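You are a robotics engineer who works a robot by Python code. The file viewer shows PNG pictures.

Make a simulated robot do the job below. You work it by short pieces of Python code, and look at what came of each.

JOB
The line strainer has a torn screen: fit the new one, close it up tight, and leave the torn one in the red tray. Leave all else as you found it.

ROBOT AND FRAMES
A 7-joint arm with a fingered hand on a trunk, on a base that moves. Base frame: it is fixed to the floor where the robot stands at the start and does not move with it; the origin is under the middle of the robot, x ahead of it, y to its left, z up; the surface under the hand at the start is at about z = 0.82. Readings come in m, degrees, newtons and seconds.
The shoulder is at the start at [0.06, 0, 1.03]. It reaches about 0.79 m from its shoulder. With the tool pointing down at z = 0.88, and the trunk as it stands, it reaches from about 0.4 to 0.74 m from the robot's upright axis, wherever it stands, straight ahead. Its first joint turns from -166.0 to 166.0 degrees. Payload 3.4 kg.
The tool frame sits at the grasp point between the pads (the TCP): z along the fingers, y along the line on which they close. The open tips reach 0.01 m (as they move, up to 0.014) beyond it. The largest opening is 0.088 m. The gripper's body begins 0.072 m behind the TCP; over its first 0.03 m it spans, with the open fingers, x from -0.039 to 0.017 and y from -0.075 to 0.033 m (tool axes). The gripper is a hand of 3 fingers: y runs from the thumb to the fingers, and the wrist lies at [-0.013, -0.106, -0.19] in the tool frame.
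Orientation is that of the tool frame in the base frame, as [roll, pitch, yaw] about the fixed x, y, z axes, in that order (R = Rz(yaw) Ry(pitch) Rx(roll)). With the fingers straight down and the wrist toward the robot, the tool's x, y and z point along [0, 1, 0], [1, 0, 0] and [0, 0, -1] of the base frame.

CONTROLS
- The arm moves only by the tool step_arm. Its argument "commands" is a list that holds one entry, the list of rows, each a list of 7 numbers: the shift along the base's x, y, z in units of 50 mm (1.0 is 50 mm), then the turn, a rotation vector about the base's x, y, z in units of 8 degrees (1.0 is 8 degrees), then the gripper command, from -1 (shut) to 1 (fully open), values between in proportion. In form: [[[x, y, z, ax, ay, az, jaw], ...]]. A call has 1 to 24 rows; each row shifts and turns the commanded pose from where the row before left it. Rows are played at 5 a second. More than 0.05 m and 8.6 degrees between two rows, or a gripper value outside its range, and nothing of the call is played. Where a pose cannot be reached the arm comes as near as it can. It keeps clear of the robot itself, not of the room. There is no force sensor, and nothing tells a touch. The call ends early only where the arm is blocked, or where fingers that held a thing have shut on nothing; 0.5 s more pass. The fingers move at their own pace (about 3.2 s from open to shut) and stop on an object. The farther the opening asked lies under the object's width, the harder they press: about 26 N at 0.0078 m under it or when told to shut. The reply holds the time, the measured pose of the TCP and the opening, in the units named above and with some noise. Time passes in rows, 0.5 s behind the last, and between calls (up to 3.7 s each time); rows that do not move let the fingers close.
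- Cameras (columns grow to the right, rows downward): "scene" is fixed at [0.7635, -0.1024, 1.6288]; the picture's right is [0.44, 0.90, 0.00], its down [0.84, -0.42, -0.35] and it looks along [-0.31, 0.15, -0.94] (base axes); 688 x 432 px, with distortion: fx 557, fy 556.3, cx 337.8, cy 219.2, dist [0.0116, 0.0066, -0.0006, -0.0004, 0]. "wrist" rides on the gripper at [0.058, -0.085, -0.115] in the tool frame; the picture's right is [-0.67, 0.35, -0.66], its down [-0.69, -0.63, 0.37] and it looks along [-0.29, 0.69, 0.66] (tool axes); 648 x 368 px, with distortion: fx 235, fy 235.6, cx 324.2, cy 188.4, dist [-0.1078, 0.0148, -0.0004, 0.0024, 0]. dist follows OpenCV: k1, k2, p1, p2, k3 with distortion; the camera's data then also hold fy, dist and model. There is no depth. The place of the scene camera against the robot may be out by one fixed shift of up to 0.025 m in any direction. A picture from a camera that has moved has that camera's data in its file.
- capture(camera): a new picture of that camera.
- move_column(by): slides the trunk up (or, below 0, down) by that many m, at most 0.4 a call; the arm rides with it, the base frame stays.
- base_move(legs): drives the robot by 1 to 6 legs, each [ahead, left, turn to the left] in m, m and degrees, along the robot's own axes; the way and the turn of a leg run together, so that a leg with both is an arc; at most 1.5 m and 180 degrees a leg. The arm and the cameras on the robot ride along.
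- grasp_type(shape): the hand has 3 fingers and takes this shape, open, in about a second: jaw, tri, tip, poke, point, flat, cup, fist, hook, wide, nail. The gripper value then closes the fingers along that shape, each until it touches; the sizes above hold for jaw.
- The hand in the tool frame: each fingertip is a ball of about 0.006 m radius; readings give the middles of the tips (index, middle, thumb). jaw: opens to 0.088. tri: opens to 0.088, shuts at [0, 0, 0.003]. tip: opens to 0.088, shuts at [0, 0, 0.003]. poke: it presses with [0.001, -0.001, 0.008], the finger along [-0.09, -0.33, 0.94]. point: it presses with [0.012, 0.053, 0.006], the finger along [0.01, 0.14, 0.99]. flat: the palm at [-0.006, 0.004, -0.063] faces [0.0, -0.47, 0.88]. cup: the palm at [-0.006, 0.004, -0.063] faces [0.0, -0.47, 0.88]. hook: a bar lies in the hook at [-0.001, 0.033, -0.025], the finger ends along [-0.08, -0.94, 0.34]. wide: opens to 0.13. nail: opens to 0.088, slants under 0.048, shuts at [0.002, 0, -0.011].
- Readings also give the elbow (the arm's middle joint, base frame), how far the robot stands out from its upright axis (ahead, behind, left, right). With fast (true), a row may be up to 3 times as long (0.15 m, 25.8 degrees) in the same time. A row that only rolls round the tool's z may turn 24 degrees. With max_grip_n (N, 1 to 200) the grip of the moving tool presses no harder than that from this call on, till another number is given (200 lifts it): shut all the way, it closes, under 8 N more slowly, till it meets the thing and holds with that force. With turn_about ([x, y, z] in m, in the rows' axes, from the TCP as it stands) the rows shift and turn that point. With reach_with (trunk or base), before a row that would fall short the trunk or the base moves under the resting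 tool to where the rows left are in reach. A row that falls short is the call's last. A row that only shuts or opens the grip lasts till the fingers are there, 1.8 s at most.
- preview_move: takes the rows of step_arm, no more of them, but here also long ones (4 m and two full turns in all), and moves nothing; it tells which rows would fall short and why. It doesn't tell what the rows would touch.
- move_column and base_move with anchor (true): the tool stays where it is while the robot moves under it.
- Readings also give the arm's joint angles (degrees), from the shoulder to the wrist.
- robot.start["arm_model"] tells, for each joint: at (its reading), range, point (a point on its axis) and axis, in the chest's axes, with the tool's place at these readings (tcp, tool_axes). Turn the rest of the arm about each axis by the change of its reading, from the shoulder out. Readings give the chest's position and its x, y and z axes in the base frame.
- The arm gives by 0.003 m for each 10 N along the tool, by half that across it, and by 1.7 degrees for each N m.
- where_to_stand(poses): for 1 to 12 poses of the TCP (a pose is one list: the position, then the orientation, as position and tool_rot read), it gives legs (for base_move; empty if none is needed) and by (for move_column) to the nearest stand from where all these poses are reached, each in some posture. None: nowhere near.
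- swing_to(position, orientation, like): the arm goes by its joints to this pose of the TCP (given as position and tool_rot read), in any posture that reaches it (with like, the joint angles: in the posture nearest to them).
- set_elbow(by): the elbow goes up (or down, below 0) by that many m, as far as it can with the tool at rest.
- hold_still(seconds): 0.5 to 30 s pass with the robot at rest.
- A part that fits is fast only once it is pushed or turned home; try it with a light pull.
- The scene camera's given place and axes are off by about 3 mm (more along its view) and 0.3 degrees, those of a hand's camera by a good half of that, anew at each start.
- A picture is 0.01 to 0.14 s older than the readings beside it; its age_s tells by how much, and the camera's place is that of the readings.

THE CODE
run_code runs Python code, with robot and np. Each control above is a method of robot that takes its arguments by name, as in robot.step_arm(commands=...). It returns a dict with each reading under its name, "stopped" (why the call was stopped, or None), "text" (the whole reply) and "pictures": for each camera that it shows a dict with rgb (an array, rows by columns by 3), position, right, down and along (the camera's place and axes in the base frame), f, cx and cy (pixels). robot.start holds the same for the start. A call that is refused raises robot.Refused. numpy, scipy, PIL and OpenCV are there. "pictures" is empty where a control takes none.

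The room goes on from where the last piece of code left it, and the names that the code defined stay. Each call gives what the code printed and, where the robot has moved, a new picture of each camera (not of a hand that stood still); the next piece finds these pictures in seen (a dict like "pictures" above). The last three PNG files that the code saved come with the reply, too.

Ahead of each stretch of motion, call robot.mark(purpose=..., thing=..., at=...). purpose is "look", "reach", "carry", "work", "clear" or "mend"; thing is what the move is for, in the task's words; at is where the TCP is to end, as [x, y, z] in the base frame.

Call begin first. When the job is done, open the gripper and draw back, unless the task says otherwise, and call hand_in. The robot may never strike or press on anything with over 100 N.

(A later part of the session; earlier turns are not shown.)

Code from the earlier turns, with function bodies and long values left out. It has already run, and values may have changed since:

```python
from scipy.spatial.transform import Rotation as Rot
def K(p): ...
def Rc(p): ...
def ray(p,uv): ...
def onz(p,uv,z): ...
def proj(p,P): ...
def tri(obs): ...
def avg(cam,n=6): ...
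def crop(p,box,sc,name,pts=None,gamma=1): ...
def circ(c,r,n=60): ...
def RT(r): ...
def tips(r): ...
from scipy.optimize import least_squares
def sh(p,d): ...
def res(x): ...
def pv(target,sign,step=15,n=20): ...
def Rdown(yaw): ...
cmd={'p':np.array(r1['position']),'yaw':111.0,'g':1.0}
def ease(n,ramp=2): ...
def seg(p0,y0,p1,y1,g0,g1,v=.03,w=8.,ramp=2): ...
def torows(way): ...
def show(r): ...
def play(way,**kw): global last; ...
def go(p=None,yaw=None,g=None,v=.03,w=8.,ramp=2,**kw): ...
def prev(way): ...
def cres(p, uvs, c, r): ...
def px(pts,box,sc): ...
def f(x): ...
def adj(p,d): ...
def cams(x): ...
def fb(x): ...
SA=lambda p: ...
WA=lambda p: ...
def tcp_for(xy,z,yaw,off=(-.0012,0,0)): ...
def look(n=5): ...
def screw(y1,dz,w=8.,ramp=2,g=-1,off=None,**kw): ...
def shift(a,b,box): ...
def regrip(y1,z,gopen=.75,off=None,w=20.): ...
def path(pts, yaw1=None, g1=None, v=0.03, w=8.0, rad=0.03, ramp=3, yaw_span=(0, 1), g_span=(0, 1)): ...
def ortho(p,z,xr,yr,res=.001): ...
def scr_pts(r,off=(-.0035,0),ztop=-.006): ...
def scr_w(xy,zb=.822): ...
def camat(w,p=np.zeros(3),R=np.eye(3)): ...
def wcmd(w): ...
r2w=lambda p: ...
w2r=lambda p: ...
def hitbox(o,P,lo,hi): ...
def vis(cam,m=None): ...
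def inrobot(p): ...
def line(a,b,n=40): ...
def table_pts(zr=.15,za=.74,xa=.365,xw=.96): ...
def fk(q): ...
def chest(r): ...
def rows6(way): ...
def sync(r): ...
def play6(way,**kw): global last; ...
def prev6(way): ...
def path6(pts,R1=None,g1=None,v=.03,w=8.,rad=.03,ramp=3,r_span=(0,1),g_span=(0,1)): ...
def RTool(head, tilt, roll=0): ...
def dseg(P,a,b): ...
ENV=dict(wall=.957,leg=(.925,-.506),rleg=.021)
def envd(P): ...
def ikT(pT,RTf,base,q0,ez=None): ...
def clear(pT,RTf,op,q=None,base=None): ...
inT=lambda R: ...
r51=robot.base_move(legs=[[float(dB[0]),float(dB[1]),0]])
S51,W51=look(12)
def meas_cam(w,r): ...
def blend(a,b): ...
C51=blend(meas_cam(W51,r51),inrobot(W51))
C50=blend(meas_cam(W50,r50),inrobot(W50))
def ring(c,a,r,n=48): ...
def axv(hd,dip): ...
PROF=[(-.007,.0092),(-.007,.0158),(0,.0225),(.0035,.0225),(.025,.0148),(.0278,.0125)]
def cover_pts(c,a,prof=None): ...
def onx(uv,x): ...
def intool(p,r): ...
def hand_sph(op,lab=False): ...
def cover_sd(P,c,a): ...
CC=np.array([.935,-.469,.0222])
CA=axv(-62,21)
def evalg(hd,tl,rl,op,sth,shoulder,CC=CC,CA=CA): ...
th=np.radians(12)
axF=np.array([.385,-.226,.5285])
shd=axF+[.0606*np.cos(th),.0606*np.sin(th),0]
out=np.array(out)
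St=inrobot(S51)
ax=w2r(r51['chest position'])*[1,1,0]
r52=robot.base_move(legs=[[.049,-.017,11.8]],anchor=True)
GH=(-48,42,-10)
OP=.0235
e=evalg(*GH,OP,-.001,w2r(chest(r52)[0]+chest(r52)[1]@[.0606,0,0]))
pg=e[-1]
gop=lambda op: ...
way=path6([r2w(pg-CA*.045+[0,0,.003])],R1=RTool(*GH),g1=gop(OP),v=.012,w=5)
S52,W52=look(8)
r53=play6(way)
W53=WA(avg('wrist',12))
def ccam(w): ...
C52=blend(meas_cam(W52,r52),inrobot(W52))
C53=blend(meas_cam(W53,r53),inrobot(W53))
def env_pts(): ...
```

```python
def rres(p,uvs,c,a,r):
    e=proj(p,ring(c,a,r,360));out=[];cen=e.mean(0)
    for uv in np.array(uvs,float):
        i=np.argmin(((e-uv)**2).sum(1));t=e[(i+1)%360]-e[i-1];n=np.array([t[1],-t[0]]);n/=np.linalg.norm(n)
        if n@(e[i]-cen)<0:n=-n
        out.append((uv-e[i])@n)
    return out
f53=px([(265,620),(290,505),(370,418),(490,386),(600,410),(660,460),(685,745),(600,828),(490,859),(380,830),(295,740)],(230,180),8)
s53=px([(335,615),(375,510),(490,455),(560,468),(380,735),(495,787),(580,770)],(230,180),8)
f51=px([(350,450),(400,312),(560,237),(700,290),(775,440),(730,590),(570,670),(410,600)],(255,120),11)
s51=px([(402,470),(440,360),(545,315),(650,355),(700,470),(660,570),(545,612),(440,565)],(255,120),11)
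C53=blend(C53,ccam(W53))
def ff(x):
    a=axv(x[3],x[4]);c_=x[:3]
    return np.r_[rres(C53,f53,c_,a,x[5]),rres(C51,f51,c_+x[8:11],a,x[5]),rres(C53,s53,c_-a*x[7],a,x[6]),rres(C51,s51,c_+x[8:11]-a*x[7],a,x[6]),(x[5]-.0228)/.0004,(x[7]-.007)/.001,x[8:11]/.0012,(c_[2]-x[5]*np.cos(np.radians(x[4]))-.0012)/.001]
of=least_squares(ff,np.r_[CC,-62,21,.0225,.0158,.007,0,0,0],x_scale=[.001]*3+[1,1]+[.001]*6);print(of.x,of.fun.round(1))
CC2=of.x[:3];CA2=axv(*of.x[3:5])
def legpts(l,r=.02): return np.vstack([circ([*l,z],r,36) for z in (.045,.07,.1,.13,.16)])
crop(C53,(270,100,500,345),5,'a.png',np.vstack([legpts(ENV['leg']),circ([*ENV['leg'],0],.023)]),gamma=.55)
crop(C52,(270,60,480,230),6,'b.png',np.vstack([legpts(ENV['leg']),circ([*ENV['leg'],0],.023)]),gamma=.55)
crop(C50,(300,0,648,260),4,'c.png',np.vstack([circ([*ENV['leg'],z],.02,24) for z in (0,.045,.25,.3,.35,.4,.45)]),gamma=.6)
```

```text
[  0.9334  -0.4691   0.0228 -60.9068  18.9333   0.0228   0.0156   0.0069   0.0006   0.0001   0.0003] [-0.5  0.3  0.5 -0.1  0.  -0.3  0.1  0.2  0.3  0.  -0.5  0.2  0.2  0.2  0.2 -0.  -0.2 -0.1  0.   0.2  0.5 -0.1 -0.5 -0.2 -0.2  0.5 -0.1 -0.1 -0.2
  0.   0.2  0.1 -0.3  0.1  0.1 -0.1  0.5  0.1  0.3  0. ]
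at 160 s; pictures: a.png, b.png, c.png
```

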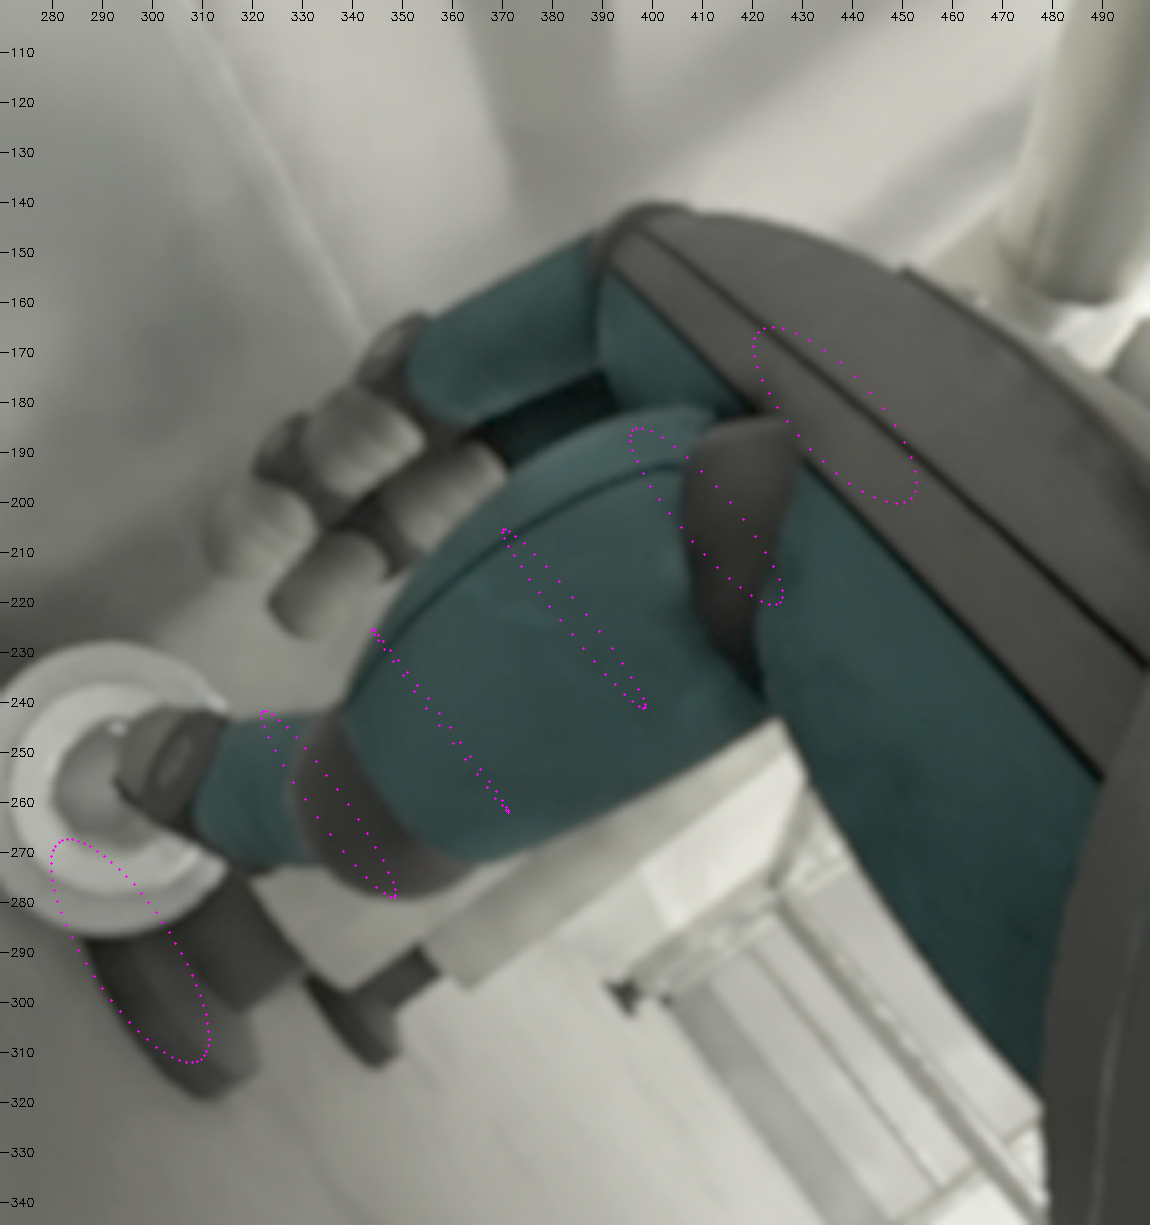

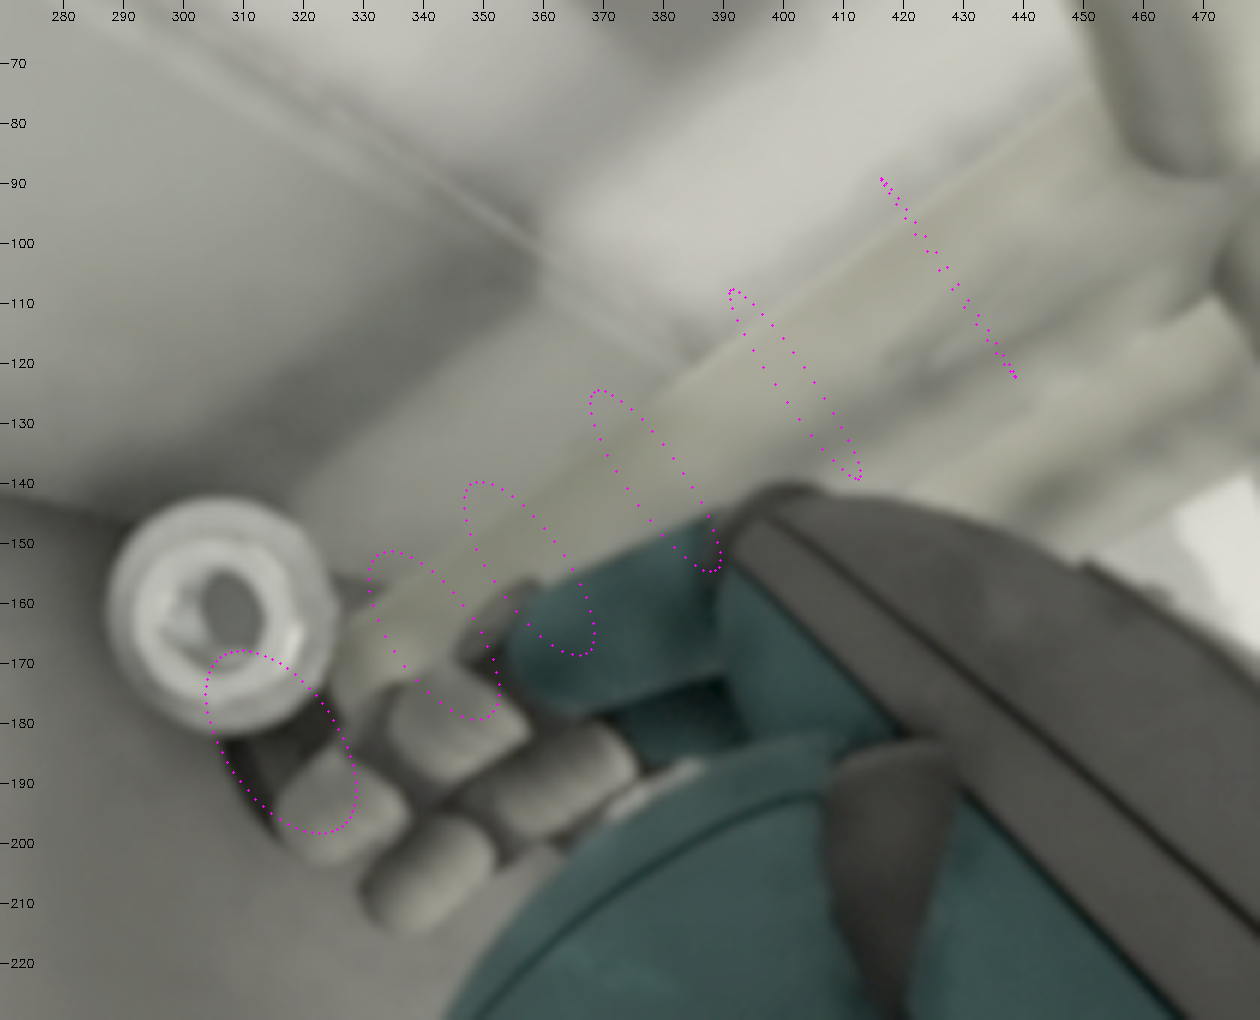

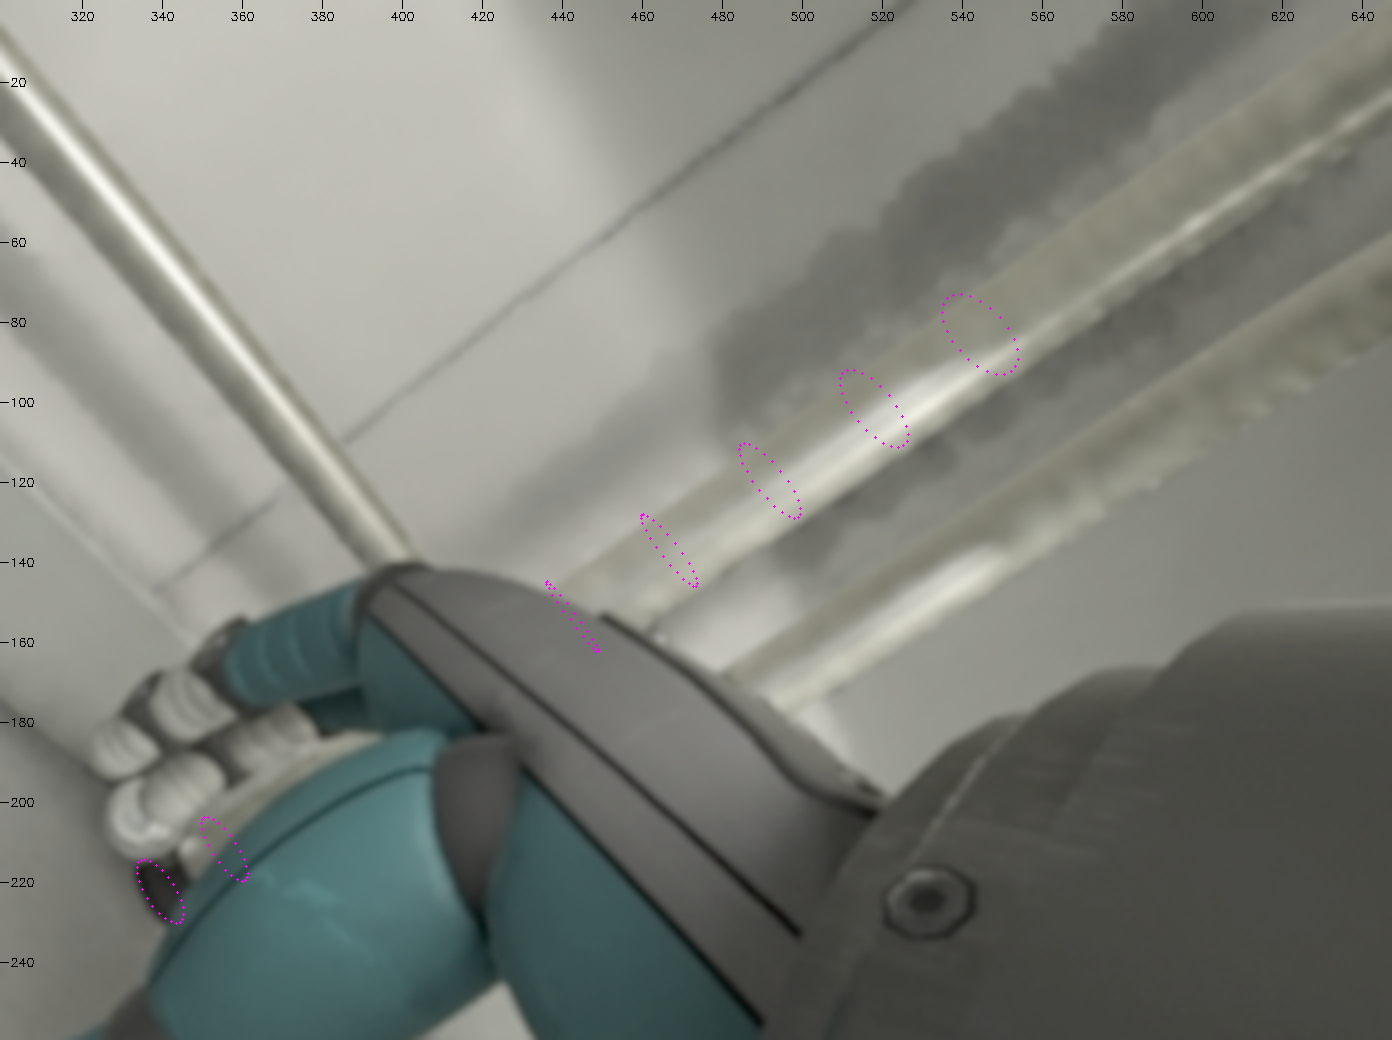

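```python
ENV.update(leg=(.9145,-.502),rleg=.02,wall=.971)
CC,CA=CC2,CA2
e=evalg(*GH,.0245,-.001,shd,CC,CA);print(e);pg=e[-1]+[.0005,.0003,0]
way=path6([r2w(pg-CA*.016)],v=.008,ramp=1)
r54=play6(way)
W54=WA(avg('wrist',10));C54=blend(blend(meas_cam(W54,r54),inrobot(W54)),ccam(W54))
crop(C54,(235,180,375,310),8,'a.png',np.vstack([cover_pts(CC,CA,PROF[:3]),w2r(tips(r54))]),gamma=.55)
```

```text
(0.004871218744167411, 0.005492867310561882, 0.001030590527257764, np.float64(0.555446463694448), np.float64(25.104374129098773), np.float64(-16.819090090962398), array([ 0.9439, -0.4755,  0.0373]))
{'t': 161.7, 'position': [1.2194, -0.3287, 0.0412], 'tool_rot': [138.9, 6.8, 70.2], 'opening': 0.0233, 'fingertips': [[0.0046, 0.0183, 0.0027], [-0.009, 0.0183, 0.0029], [0.0004, -0.0184, 0.0031]], 'joint angles': [25.3, 111.3, -8.3, 52.0, 34.1, -60.3, -9.5], 'stopped': None}
T-frame: cmd [ 0.9371 -0.462   0.0425] meas [ 0.9362 -0.4623  0.0412] elbow [ 0.6689 -0.2716  0.4005] rot err [ 0.   0.5 -0.3]
at 162 s; pictures: scene, wrist, a.png
```

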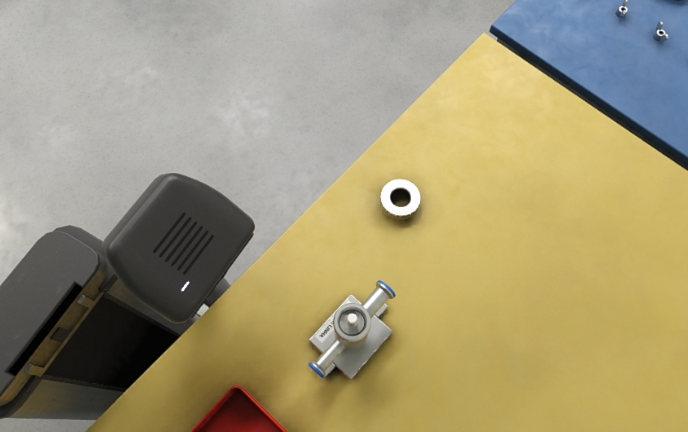

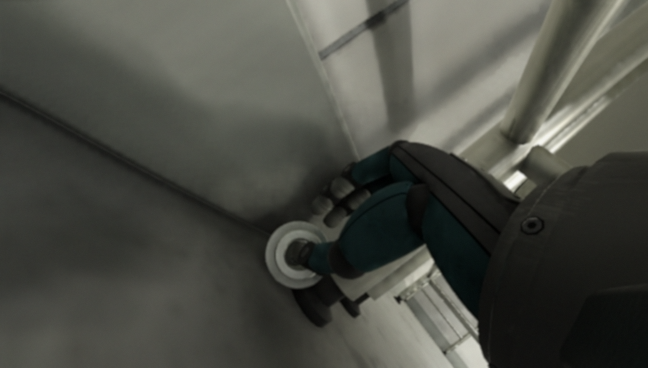

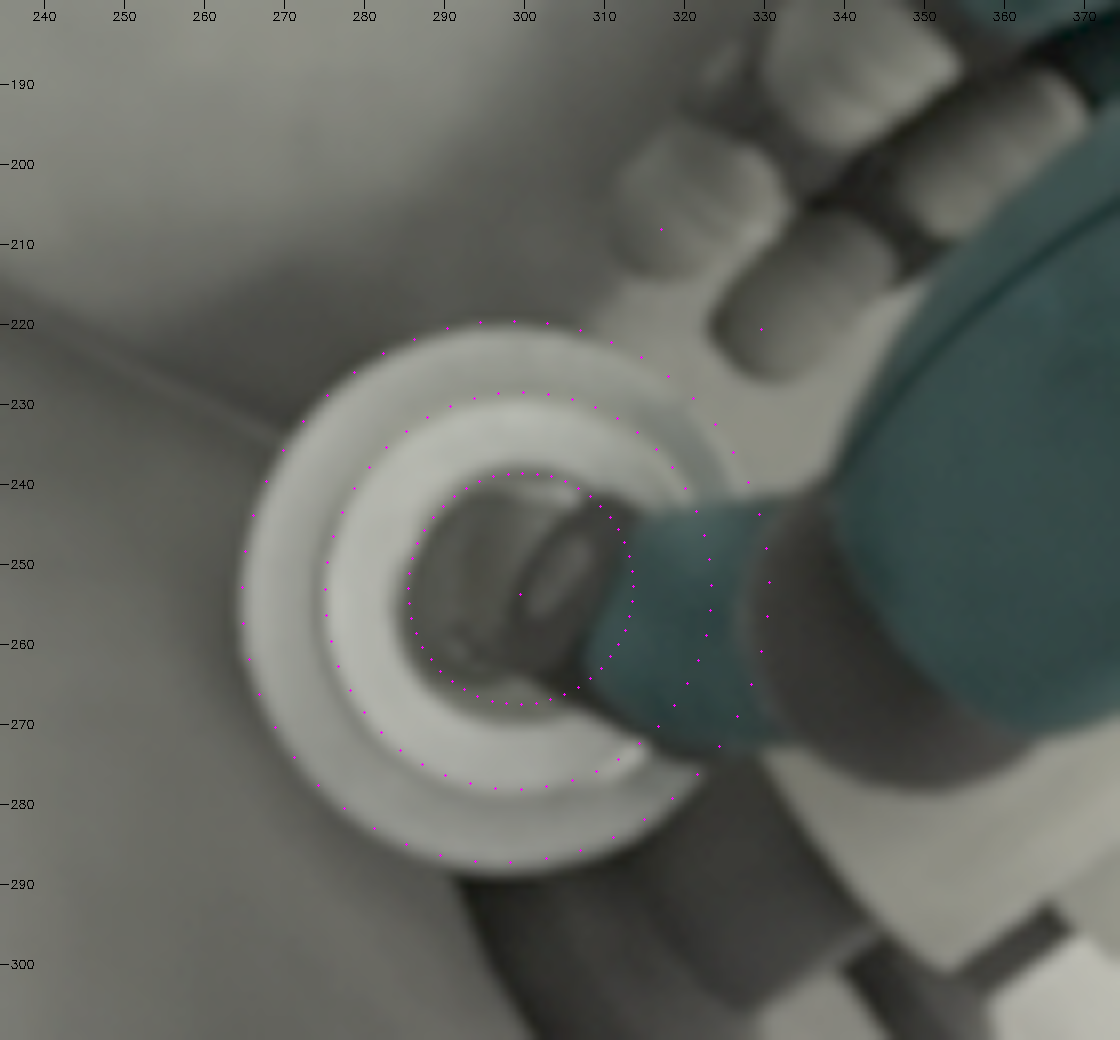

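```python
pg=pg+CA*.0005+[0,0,-.0007]
way=path6([r2w(pg)],v=.005,ramp=1)
r55=play6(way)
W55=WA(avg('wrist',10));C55=blend(blend(meas_cam(W55,r55),inrobot(W55)),ccam(W55))
crop(C55,(235,180,375,310),8,'a.png',np.vstack([cover_pts(CC,CA,PROF[:3]),w2r(tips(r55))]),gamma=.55)
Pq=w2r(tips(r55))-CC;print('s',Pq@CA,'radial',np.linalg.norm(Pq-np.outer(Pq@CA,CA),axis=1))
R_=inT(cmd['R'])
for op in (.02,.014,.011,.008,.005):
  for dy in (0,-.002,-.004,-.006):
    H,N=hand_sph(op,True);P=pg+R_[:,1]*dy+H[:,:3]@R_.T;d=cover_sd(P,CC,CA)-H[:,3]
    print(op,dy,'idx tip %.4f link %.4f mid tip %.4f link %.4f thumb tip %.4f link %.4f'%(d[0],d[1:4].min(),d[13],d[14:17].min(),d[26],d[27:31].min()),'s',((P[[0,13,26]]-CC)@CA))
```

```text
{'t': 163.0, 'position': [1.2314, -0.3375, 0.0363], 'tool_rot': [138.9, 6.7, 70.2], 'opening': 0.0233, 'fingertips': [[0.0046, 0.0183, 0.0027], [-0.009, 0.0183, 0.0029], [0.0004, -0.0184, 0.0031]], 'joint angles': [27.5, 115.5, -9.1, 43.5, 34.0, -56.5, -11.3], 'stopped': None}
T-frame: cmd [ 0.9447 -0.4756  0.0365] meas [ 0.9443 -0.4748  0.0363] elbow [ 0.6551 -0.2776  0.3857] rot err [ 0.1  0.4 -0.3]
s [ 0.0143  0.0183 -0.0001] radial [0.0339 0.0323 0.0017]
0.02 0 idx tip 0.0090 link 0.0097 mid tip 0.0106 link 0.0135 thumb tip 0.0017 link 0.0014 s [0.0141 0.0182 0.0007]
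0.02 -0.002 idx tip 0.0072 link 0.0077 mid tip 0.0089 link 0.0116 thumb tip 0.0027 link 0.0013 s [ 0.0132  0.0174 -0.0002]
0.02 -0.004 idx tip 0.0055 link 0.0057 mid tip 0.0071 link 0.0099 thumb tip 0.0014 link 0.0003 s [ 0.0124  0.0165 -0.001 ]
0.02 -0.006 idx tip 0.0038 link 0.0038 mid tip 0.0054 link 0.0082 thumb tip -0.0004 link -0.0010 s [ 0.0115  0.0157 -0.0019]
0.014 0 idx tip 0.0063 link 0.0069 mid tip 0.0080 link 0.0110 thumb tip -0.0009 link -0.0003 s [0.0128 0.0169 0.0019]
0.014 -0.002 idx tip 0.0046 link 0.0050 mid tip 0.0063 link 0.0092 thumb tip 0.0008 link 0.0012 s [0.012  0.0161 0.0011]
0.014 -0.004 idx tip 0.0030 link 0.0030 mid tip 0.0045 link 0.0075 thumb tip 0.0024 link 0.0014 s [0.0111 0.0152 0.0002]
0.014 -0.006 idx tip 0.0016 link 0.0011 mid tip 0.0028 link 0.0059 thumb tip 0.0022 link 0.0005 s [ 0.0103  0.0144 -0.0006]
0.011 0 idx tip 0.0050 link 0.0055 mid tip 0.0067 link 0.0098 thumb tip -0.0023 link -0.0015 s [0.0122 0.0163 0.0026]
0.011 -0.002 idx tip 0.0034 link 0.0036 mid tip 0.0050 link 0.0081 thumb tip -0.0005 link 0.0003 s [0.0113 0.0155 0.0017]
0.011 -0.004 idx tip 0.0019 link 0.0016 mid tip 0.0033 link 0.0064 thumb tip 0.0013 link 0.0015 s [0.0105 0.0146 0.0009]
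0.011 -0.006 idx tip 0.0007 link -0.0003 mid tip 0.0016 link 0.0048 thumb tip 0.0027 link 0.0011 s [0.0096 0.0138 0.    ]
0.008 0 idx tip 0.0038 link 0.0042 mid tip 0.0054 link 0.0086 thumb tip -0.0036 link -0.0027 s [0.0115 0.0157 0.0032]
0.008 -0.002 idx tip 0.0023 link 0.0022 mid tip 0.0037 link 0.0069 thumb tip -0.0018 link -0.0009 s [0.0107 0.0148 0.0024]
0.008 -0.004 idx tip 0.0010 link 0.0003 mid tip 0.0020 link 0.0053 thumb tip -0.0000 link 0.0009 s [0.0098 0.014  0.0015]
0.008 -0.006 idx tip 0.0001 link -0.0016 mid tip 0.0003 link 0.0039 thumb tip 0.0017 link 0.0015 s [0.009  0.0131 0.0007]
0.005 0 idx tip 0.0026 link 0.0028 mid tip 0.0041 link 0.0074 thumb tip -0.0050 link -0.0039 s [0.0109 0.015  0.0038]
0.005 -0.002 idx tip 0.0013 link 0.0009 mid tip 0.0024 link 0.0058 thumb tip -0.0032 link -0.0021 s [0.01   0.0142 0.003 ]
0.005 -0.004 idx tip 0.0003 link -0.0010 mid tip 0.0007 link 0.0043 thumb tip -0.0014 link -0.0003 s [0.0092 0.0133 0.0021]
0.005 -0.006 idx tip -0.0006 link -0.0028 mid tip -0.0010 link 0.0029 thumb tip 0.0004 link 0.0014 s [0.0083 0.0125 0.0013]
at 163 s; pictures: scene, wrist, a.png
```

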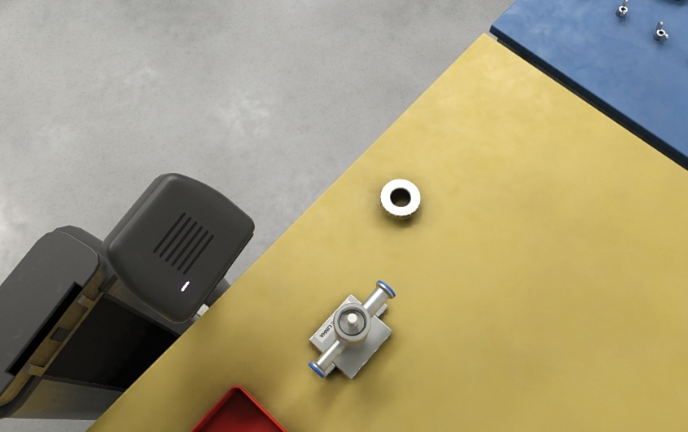

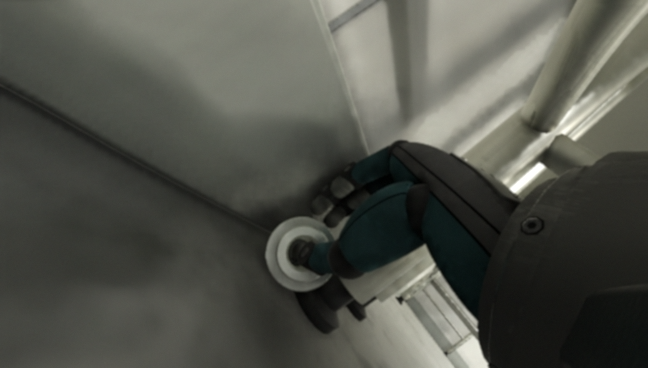

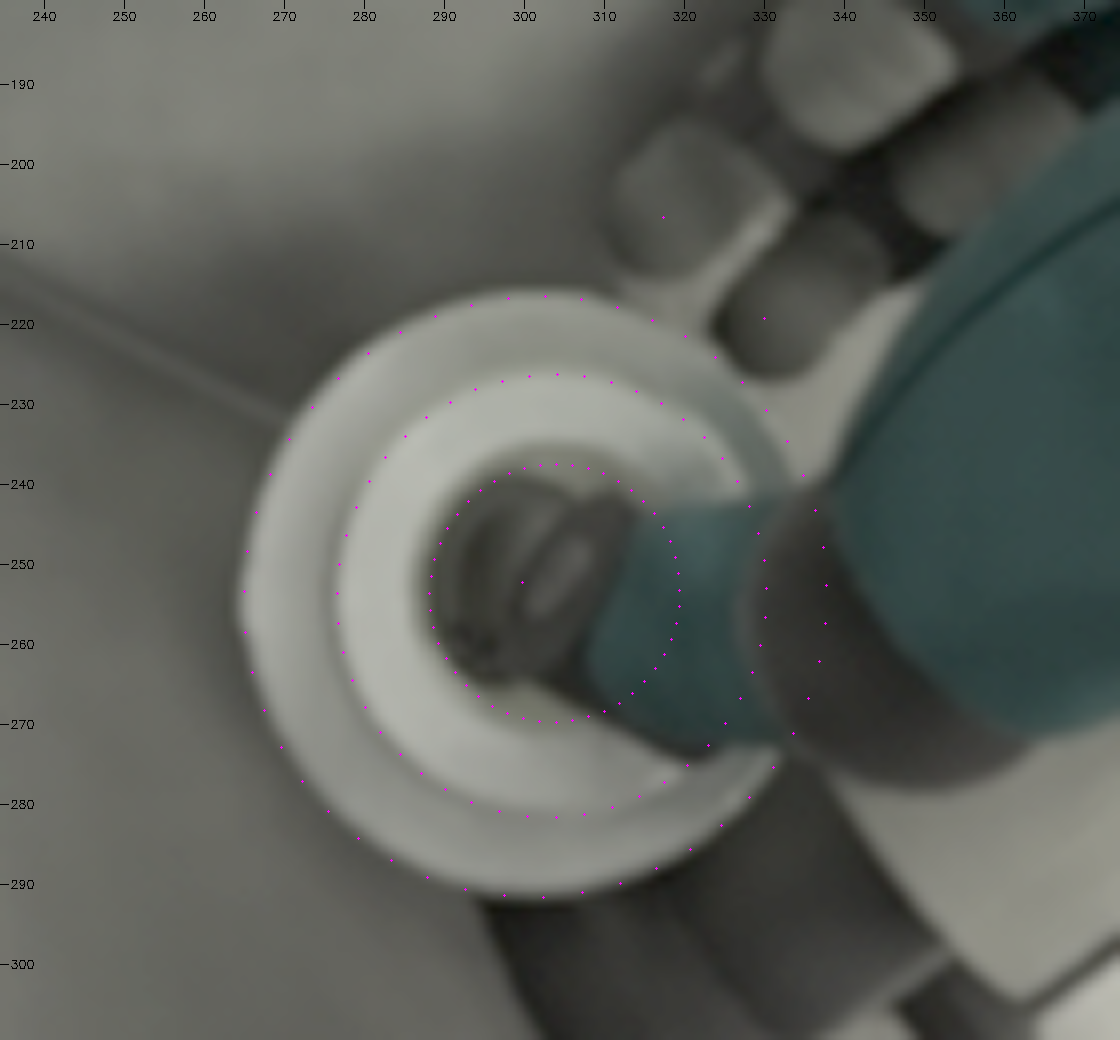

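```python
R_=inT(cmd['R']);Rk=cmd['R']
way=[(r2w(pg+R_[:,1]*dy),Rk,gop(op)) for dy,op in((-.001,.019),(-.002,.015),(-.003,.012),(-.004,.009))]+[(r2w(pg-R_[:,1]*.004),Rk,-1)]
r56=play6(way,max_grip_n=12)
W56=WA(avg('wrist',10));C56=blend(blend(meas_cam(W56,r56),inrobot(W56)),ccam(W56))
crop(C56,(235,180,375,310),8,'a.png',np.vstack([cover_pts(CC,CA,PROF[:3]),w2r(tips(r56))]),gamma=.55)
```

```text
{'t': 164.6, 'position': [1.2294, -0.3373, 0.0318], 'tool_rot': [138.9, 6.7, 70.2], 'opening': 0.0109, 'fingertips': [[0.0053, 0.0085, 0.0016], [-0.0097, 0.0074, 0.0018], [0.0001, -0.0056, 0.0009]], 'joint angles': [27.5, 116.2, -9.1, 42.8, 34.1, -56.6, -11.4], 'stopped': None}
T-frame: cmd [ 0.9422 -0.4739  0.0338] meas [ 0.9425 -0.4739  0.0318] elbow [ 0.6526 -0.278   0.3825] rot err [ 0.1  0.4 -0.3]
at 165 s; pictures: scene, wrist, a.png
```

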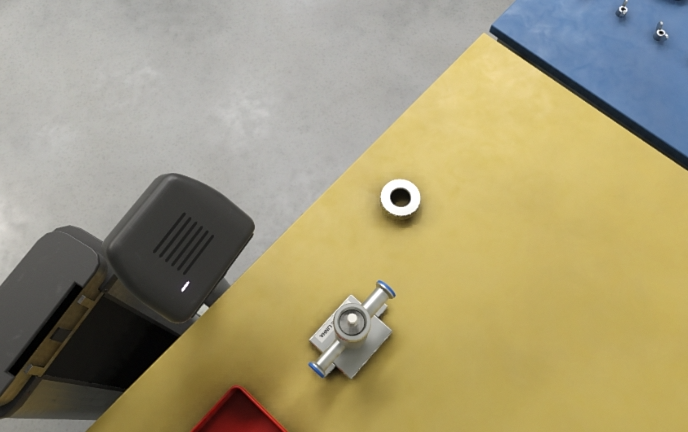

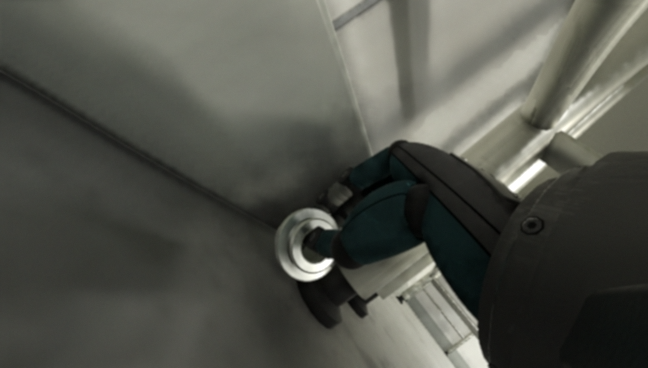

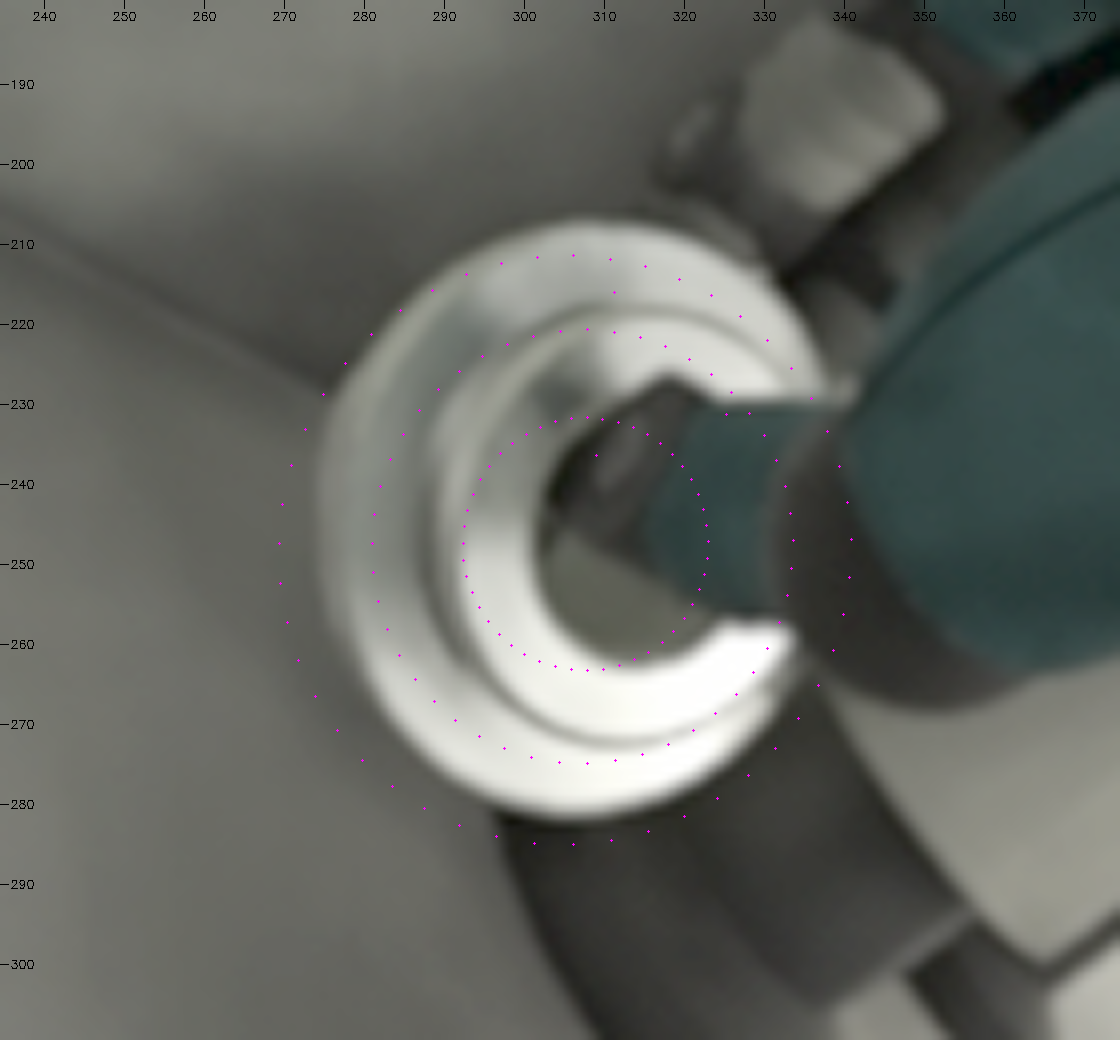

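```python
p_=w2r(cmd['p'])
way=path6([r2w(p_+[-.008,.017,.007]),r2w(p_+[-.035,.05,.012])],v=.008,ramp=2,rad=.01)
r57=play6(way)
W57=WA(avg('wrist',10))
print(shift(W56,W57,(285,215,335,275)))
crop(W57,(235,180,375,310),8,'a.png',gamma=.55)
```

```text
{'t': 167.0, 'position': [1.1786, -0.3015, 0.0455], 'tool_rot': [138.9, 6.7, 70.2], 'opening': 0.0103, 'fingertips': [[0.0053, 0.0085, 0.0016], [-0.0097, 0.0074, 0.0018], [0.0001, -0.0056, 0.0009]], 'joint angles': [21.1, 106.4, -5.8, 66.3, 35.0, -69.3, -6.3], 'stopped': None}
T-frame: cmd [ 0.9072 -0.4239  0.0458] meas [ 0.9079 -0.4223  0.0455] elbow [ 0.6806 -0.2555  0.4214] rot err [ 0.1  0.4 -0.3]
(array([0.66, 0.21]), 0.963)
at 167 s; pictures: scene, wrist, a.png
```

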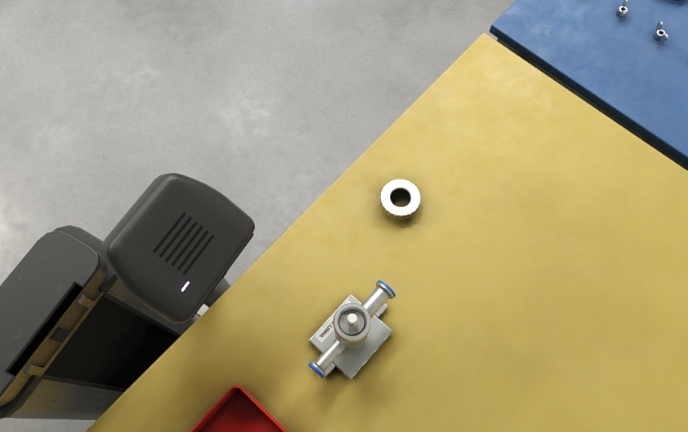

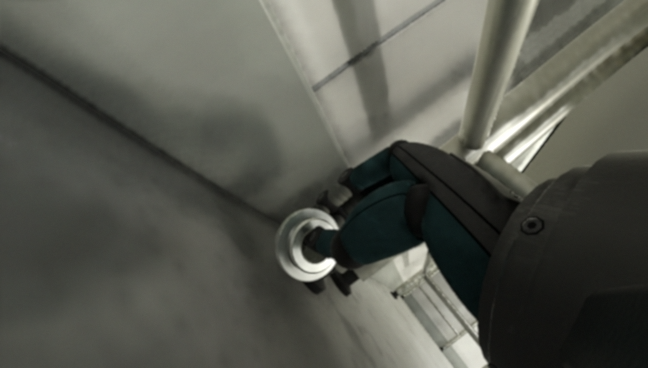

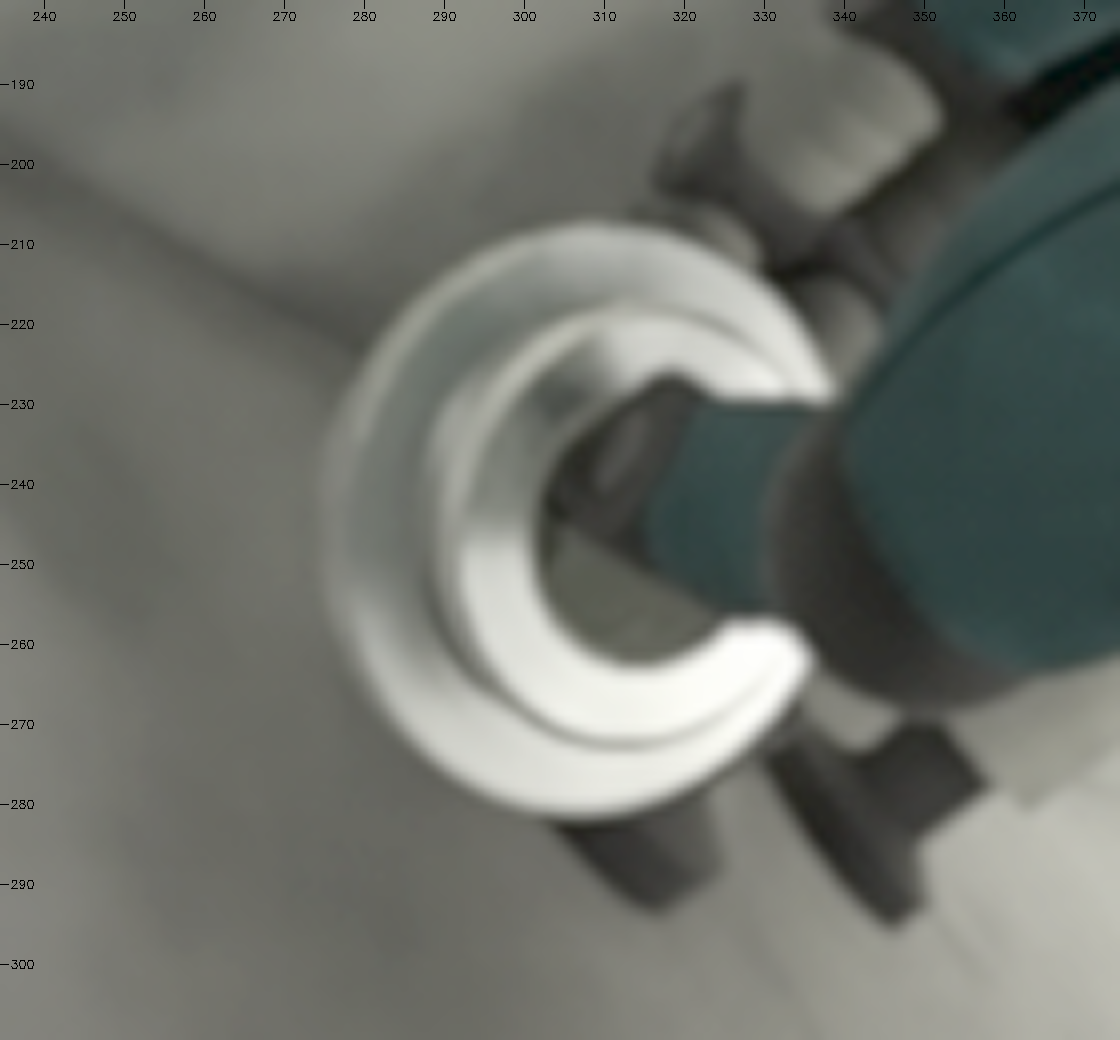

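```python
robot.mark(purpose="mend",thing="line strainer's cover (bring it back to the table)",at=list(r2w([.62,.25,.86])))
r=play6(path6([r2w([.885,-.385,.07])],v=.015,ramp=2))
rot2=lambda v,d: Rot.from_euler('z',d,degrees=True).apply([*v,0])[:2]
l1=rot2([-.60,.17],-12.1);l2=rot2([-.09,.056],-6.05)
r58=robot.base_move(legs=[[float(l1[0]),float(l1[1]),0],[float(l2[0]),float(l2[1]),-12.1]]);last=r58;sync(r58)
print(r58['text']);print(w2r(r58['position']),w2r(r58['chest position']),w2r(r58['elbow']))
S58,W58=look(6)
print(shift(W57,W58,(285,215,335,275)))
crop(W58,(235,180,375,310),8,'a.png',gamma=.7)
```

```text
{'t': 168.7, 'position': [1.1428, -0.2753, 0.069], 'tool_rot': [138.9, 6.7, 70.2], 'opening': 0.0103, 'fingertips': [[0.0053, 0.0085, 0.0016], [-0.0097, 0.0074, 0.0018], [0.0001, -0.0056, 0.0009]], 'joint angles': [17.1, 99.0, -2.7, 81.2, 37.1, -76.8, -4.4], 'stopped': None}
T-frame: cmd [ 0.885 -0.385  0.07 ] meas [ 0.8838 -0.385   0.069 ] elbow [ 0.6947 -0.2397  0.4538] rot err [ 0.1  0.4 -0.3]
t: 173.1
position: [0.4138, -0.4222, 0.0682]
tool_rot: [138.6, 6.6, 58.5]
opening: 0.0058
shape: jaw
fingertips: [[0.0064, 0.0071, 0.0021], [-0.0093, 0.007, 0.0018], [0.0006, -0.0063, 0.0023]]
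joint angles: [17.0, 99.2, -2.7, 81.0, 37.1, -77.0, -4.5]
elbow: [0.2046, -0.3094, 0.4542]
trunk travel left (down, up): [-0.001, 0.589]
robot x, y, heading: [-0.1049, -0.3453, 21.4]
stands out: [0.476, 0.278, 0.267, 0.284]
chest position: [-0.1043, -0.3464, 0.5276]
chest axes: [[0.9311, 0.3648, 0.0], [-0.3648, 0.9311, -0.0002], [-0.0001, 0.0002, 1.0]]
[ 0.1506 -0.2609  0.0682] [-0.3059 -0.0045  0.5276] [-0.0043 -0.0806  0.4542]
(array([-0.38,  0.83]), 0.89)
at 173 s; pictures: scene, wrist, a.png
```

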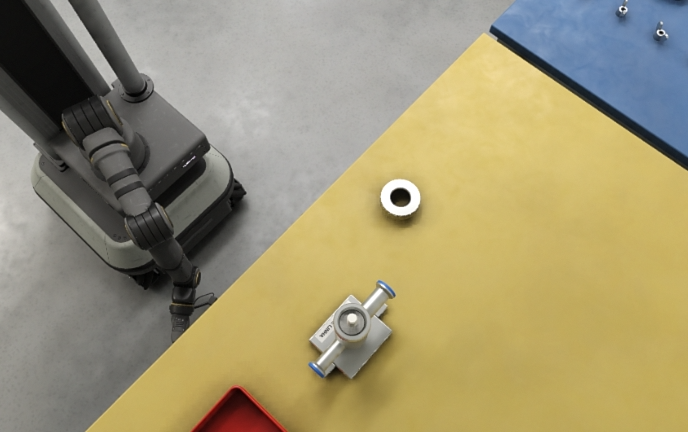

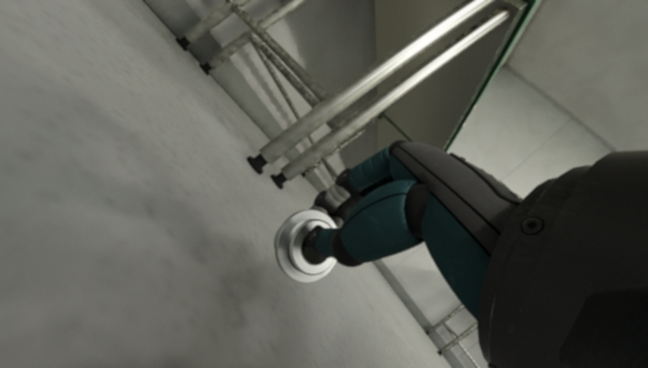

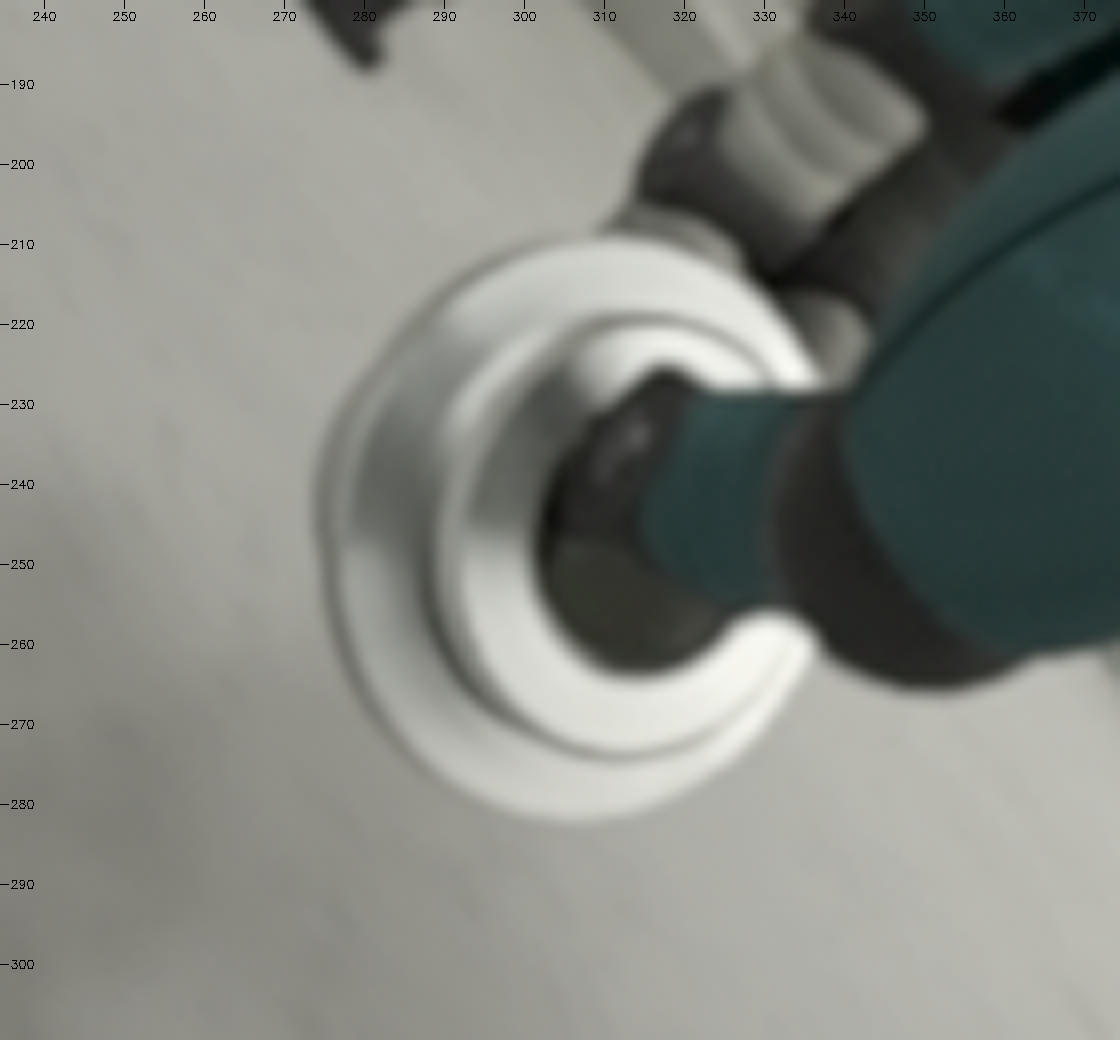

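```python
def fit_cover(cam,fl,sp,c0,a0):
    def ff(x):
        a=x[3:6]/np.linalg.norm(x[3:6]);return np.r_[rres(cam,fl,x[:3],a,.0228),rres(cam,sp,x[:3]-a*.0069,a,.0156),(np.linalg.norm(x[3:6])-1)*10]
    o_=least_squares(ff,np.r_[c0,a0],x_scale=[.001]*3+[.02]*3);return o_.x[:3],o_.x[3:6],o_.fun.round(1)
f58=px([(345,530),(385,380),(480,275),(600,237),(720,270),(800,360),(810,660),(720,765),(570,822),(440,770),(365,650)],(235,180),8)
s58=px([(462,540),(495,420),(570,340),(650,318),(740,345),(755,680),(690,735),(610,755),(520,705),(475,620)],(235,180),8)
ch,ah,res_=fit_cover(camat(W58),f58,s58,[-.002,-.014,0],[0,.2,1]);print(ch,ah,res_)
Pq=np.array(r58['fingertips'])-ch;print('s',Pq@ah,'radial',np.linalg.norm(Pq-np.outer(Pq@ah,ah),axis=1))
r=robot.move_column(by=.25);print(r['stopped'],r['opening'],r['fingertips'])
W59=WA(avg('wrist',4));print(shift(W58,W59,(285,215,335,275)))
assert r['opening']>.002 and not r['stopped']
r59=robot.move_column(by=.27);last=r59;sync(r59);print(r59['text'])
W59=WA(avg('wrist',4));print(shift(W58,W59,(285,215,335,275)))
crop(camat(W59),(235,180,375,310),8,'a.png',cover_pts(ch,ah,[(0,.0228),(-.0069,.0156)]),gamma=.7)
```

```text
[-0.003  -0.0107  0.0011] [0.0377 0.3214 0.9462] [-1.1 -0.7 -0.4 -0.2 -0.  -0.4  0.1 -0.5  0.2 -0.3 -1.3  0.5  0.6  1.   1.   0.9 -0.7  0.4  1.8  1.2  0.3 -0. ]
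s [0.0071 0.0061 0.0027] radial [0.0189 0.0178 0.0052]
None 0.006 [[0.0064, 0.0071, 0.0021], [-0.0086, 0.0076, 0.0019], [0.001, -0.0073, 0.0025]]
(array([-0.57, -0.39]), 0.979)
t: 180.7
position: [0.4135, -0.4208, 0.5897]
tool_rot: [138.6, 6.6, 58.6]
opening: 0.0058
shape: jaw
fingertips: [[0.0064, 0.0071, 0.0021], [-0.0081, 0.0058, 0.0027], [0.0009, -0.0058, 0.0026]]
joint angles: [17.0, 98.6, -2.7, 81.7, 37.1, -77.1, -4.4]
elbow: [0.2035, -0.3051, 0.9749]
trunk travel left (down, up): [-0.521, 0.069]
robot x, y, heading: [-0.1047, -0.3454, 21.4]
stands out: [0.476, 0.278, 0.267, 0.283]
chest position: [-0.1052, -0.3458, 1.0459]
chest axes: [[0.9308, 0.3655, 0.0], [-0.3655, 0.9308, -0.0002], [-0.0001, 0.0002, 1.0]]
(array([-0.43, -0.97]), 0.949)
at 181 s; pictures: scene, wrist, a.png
```

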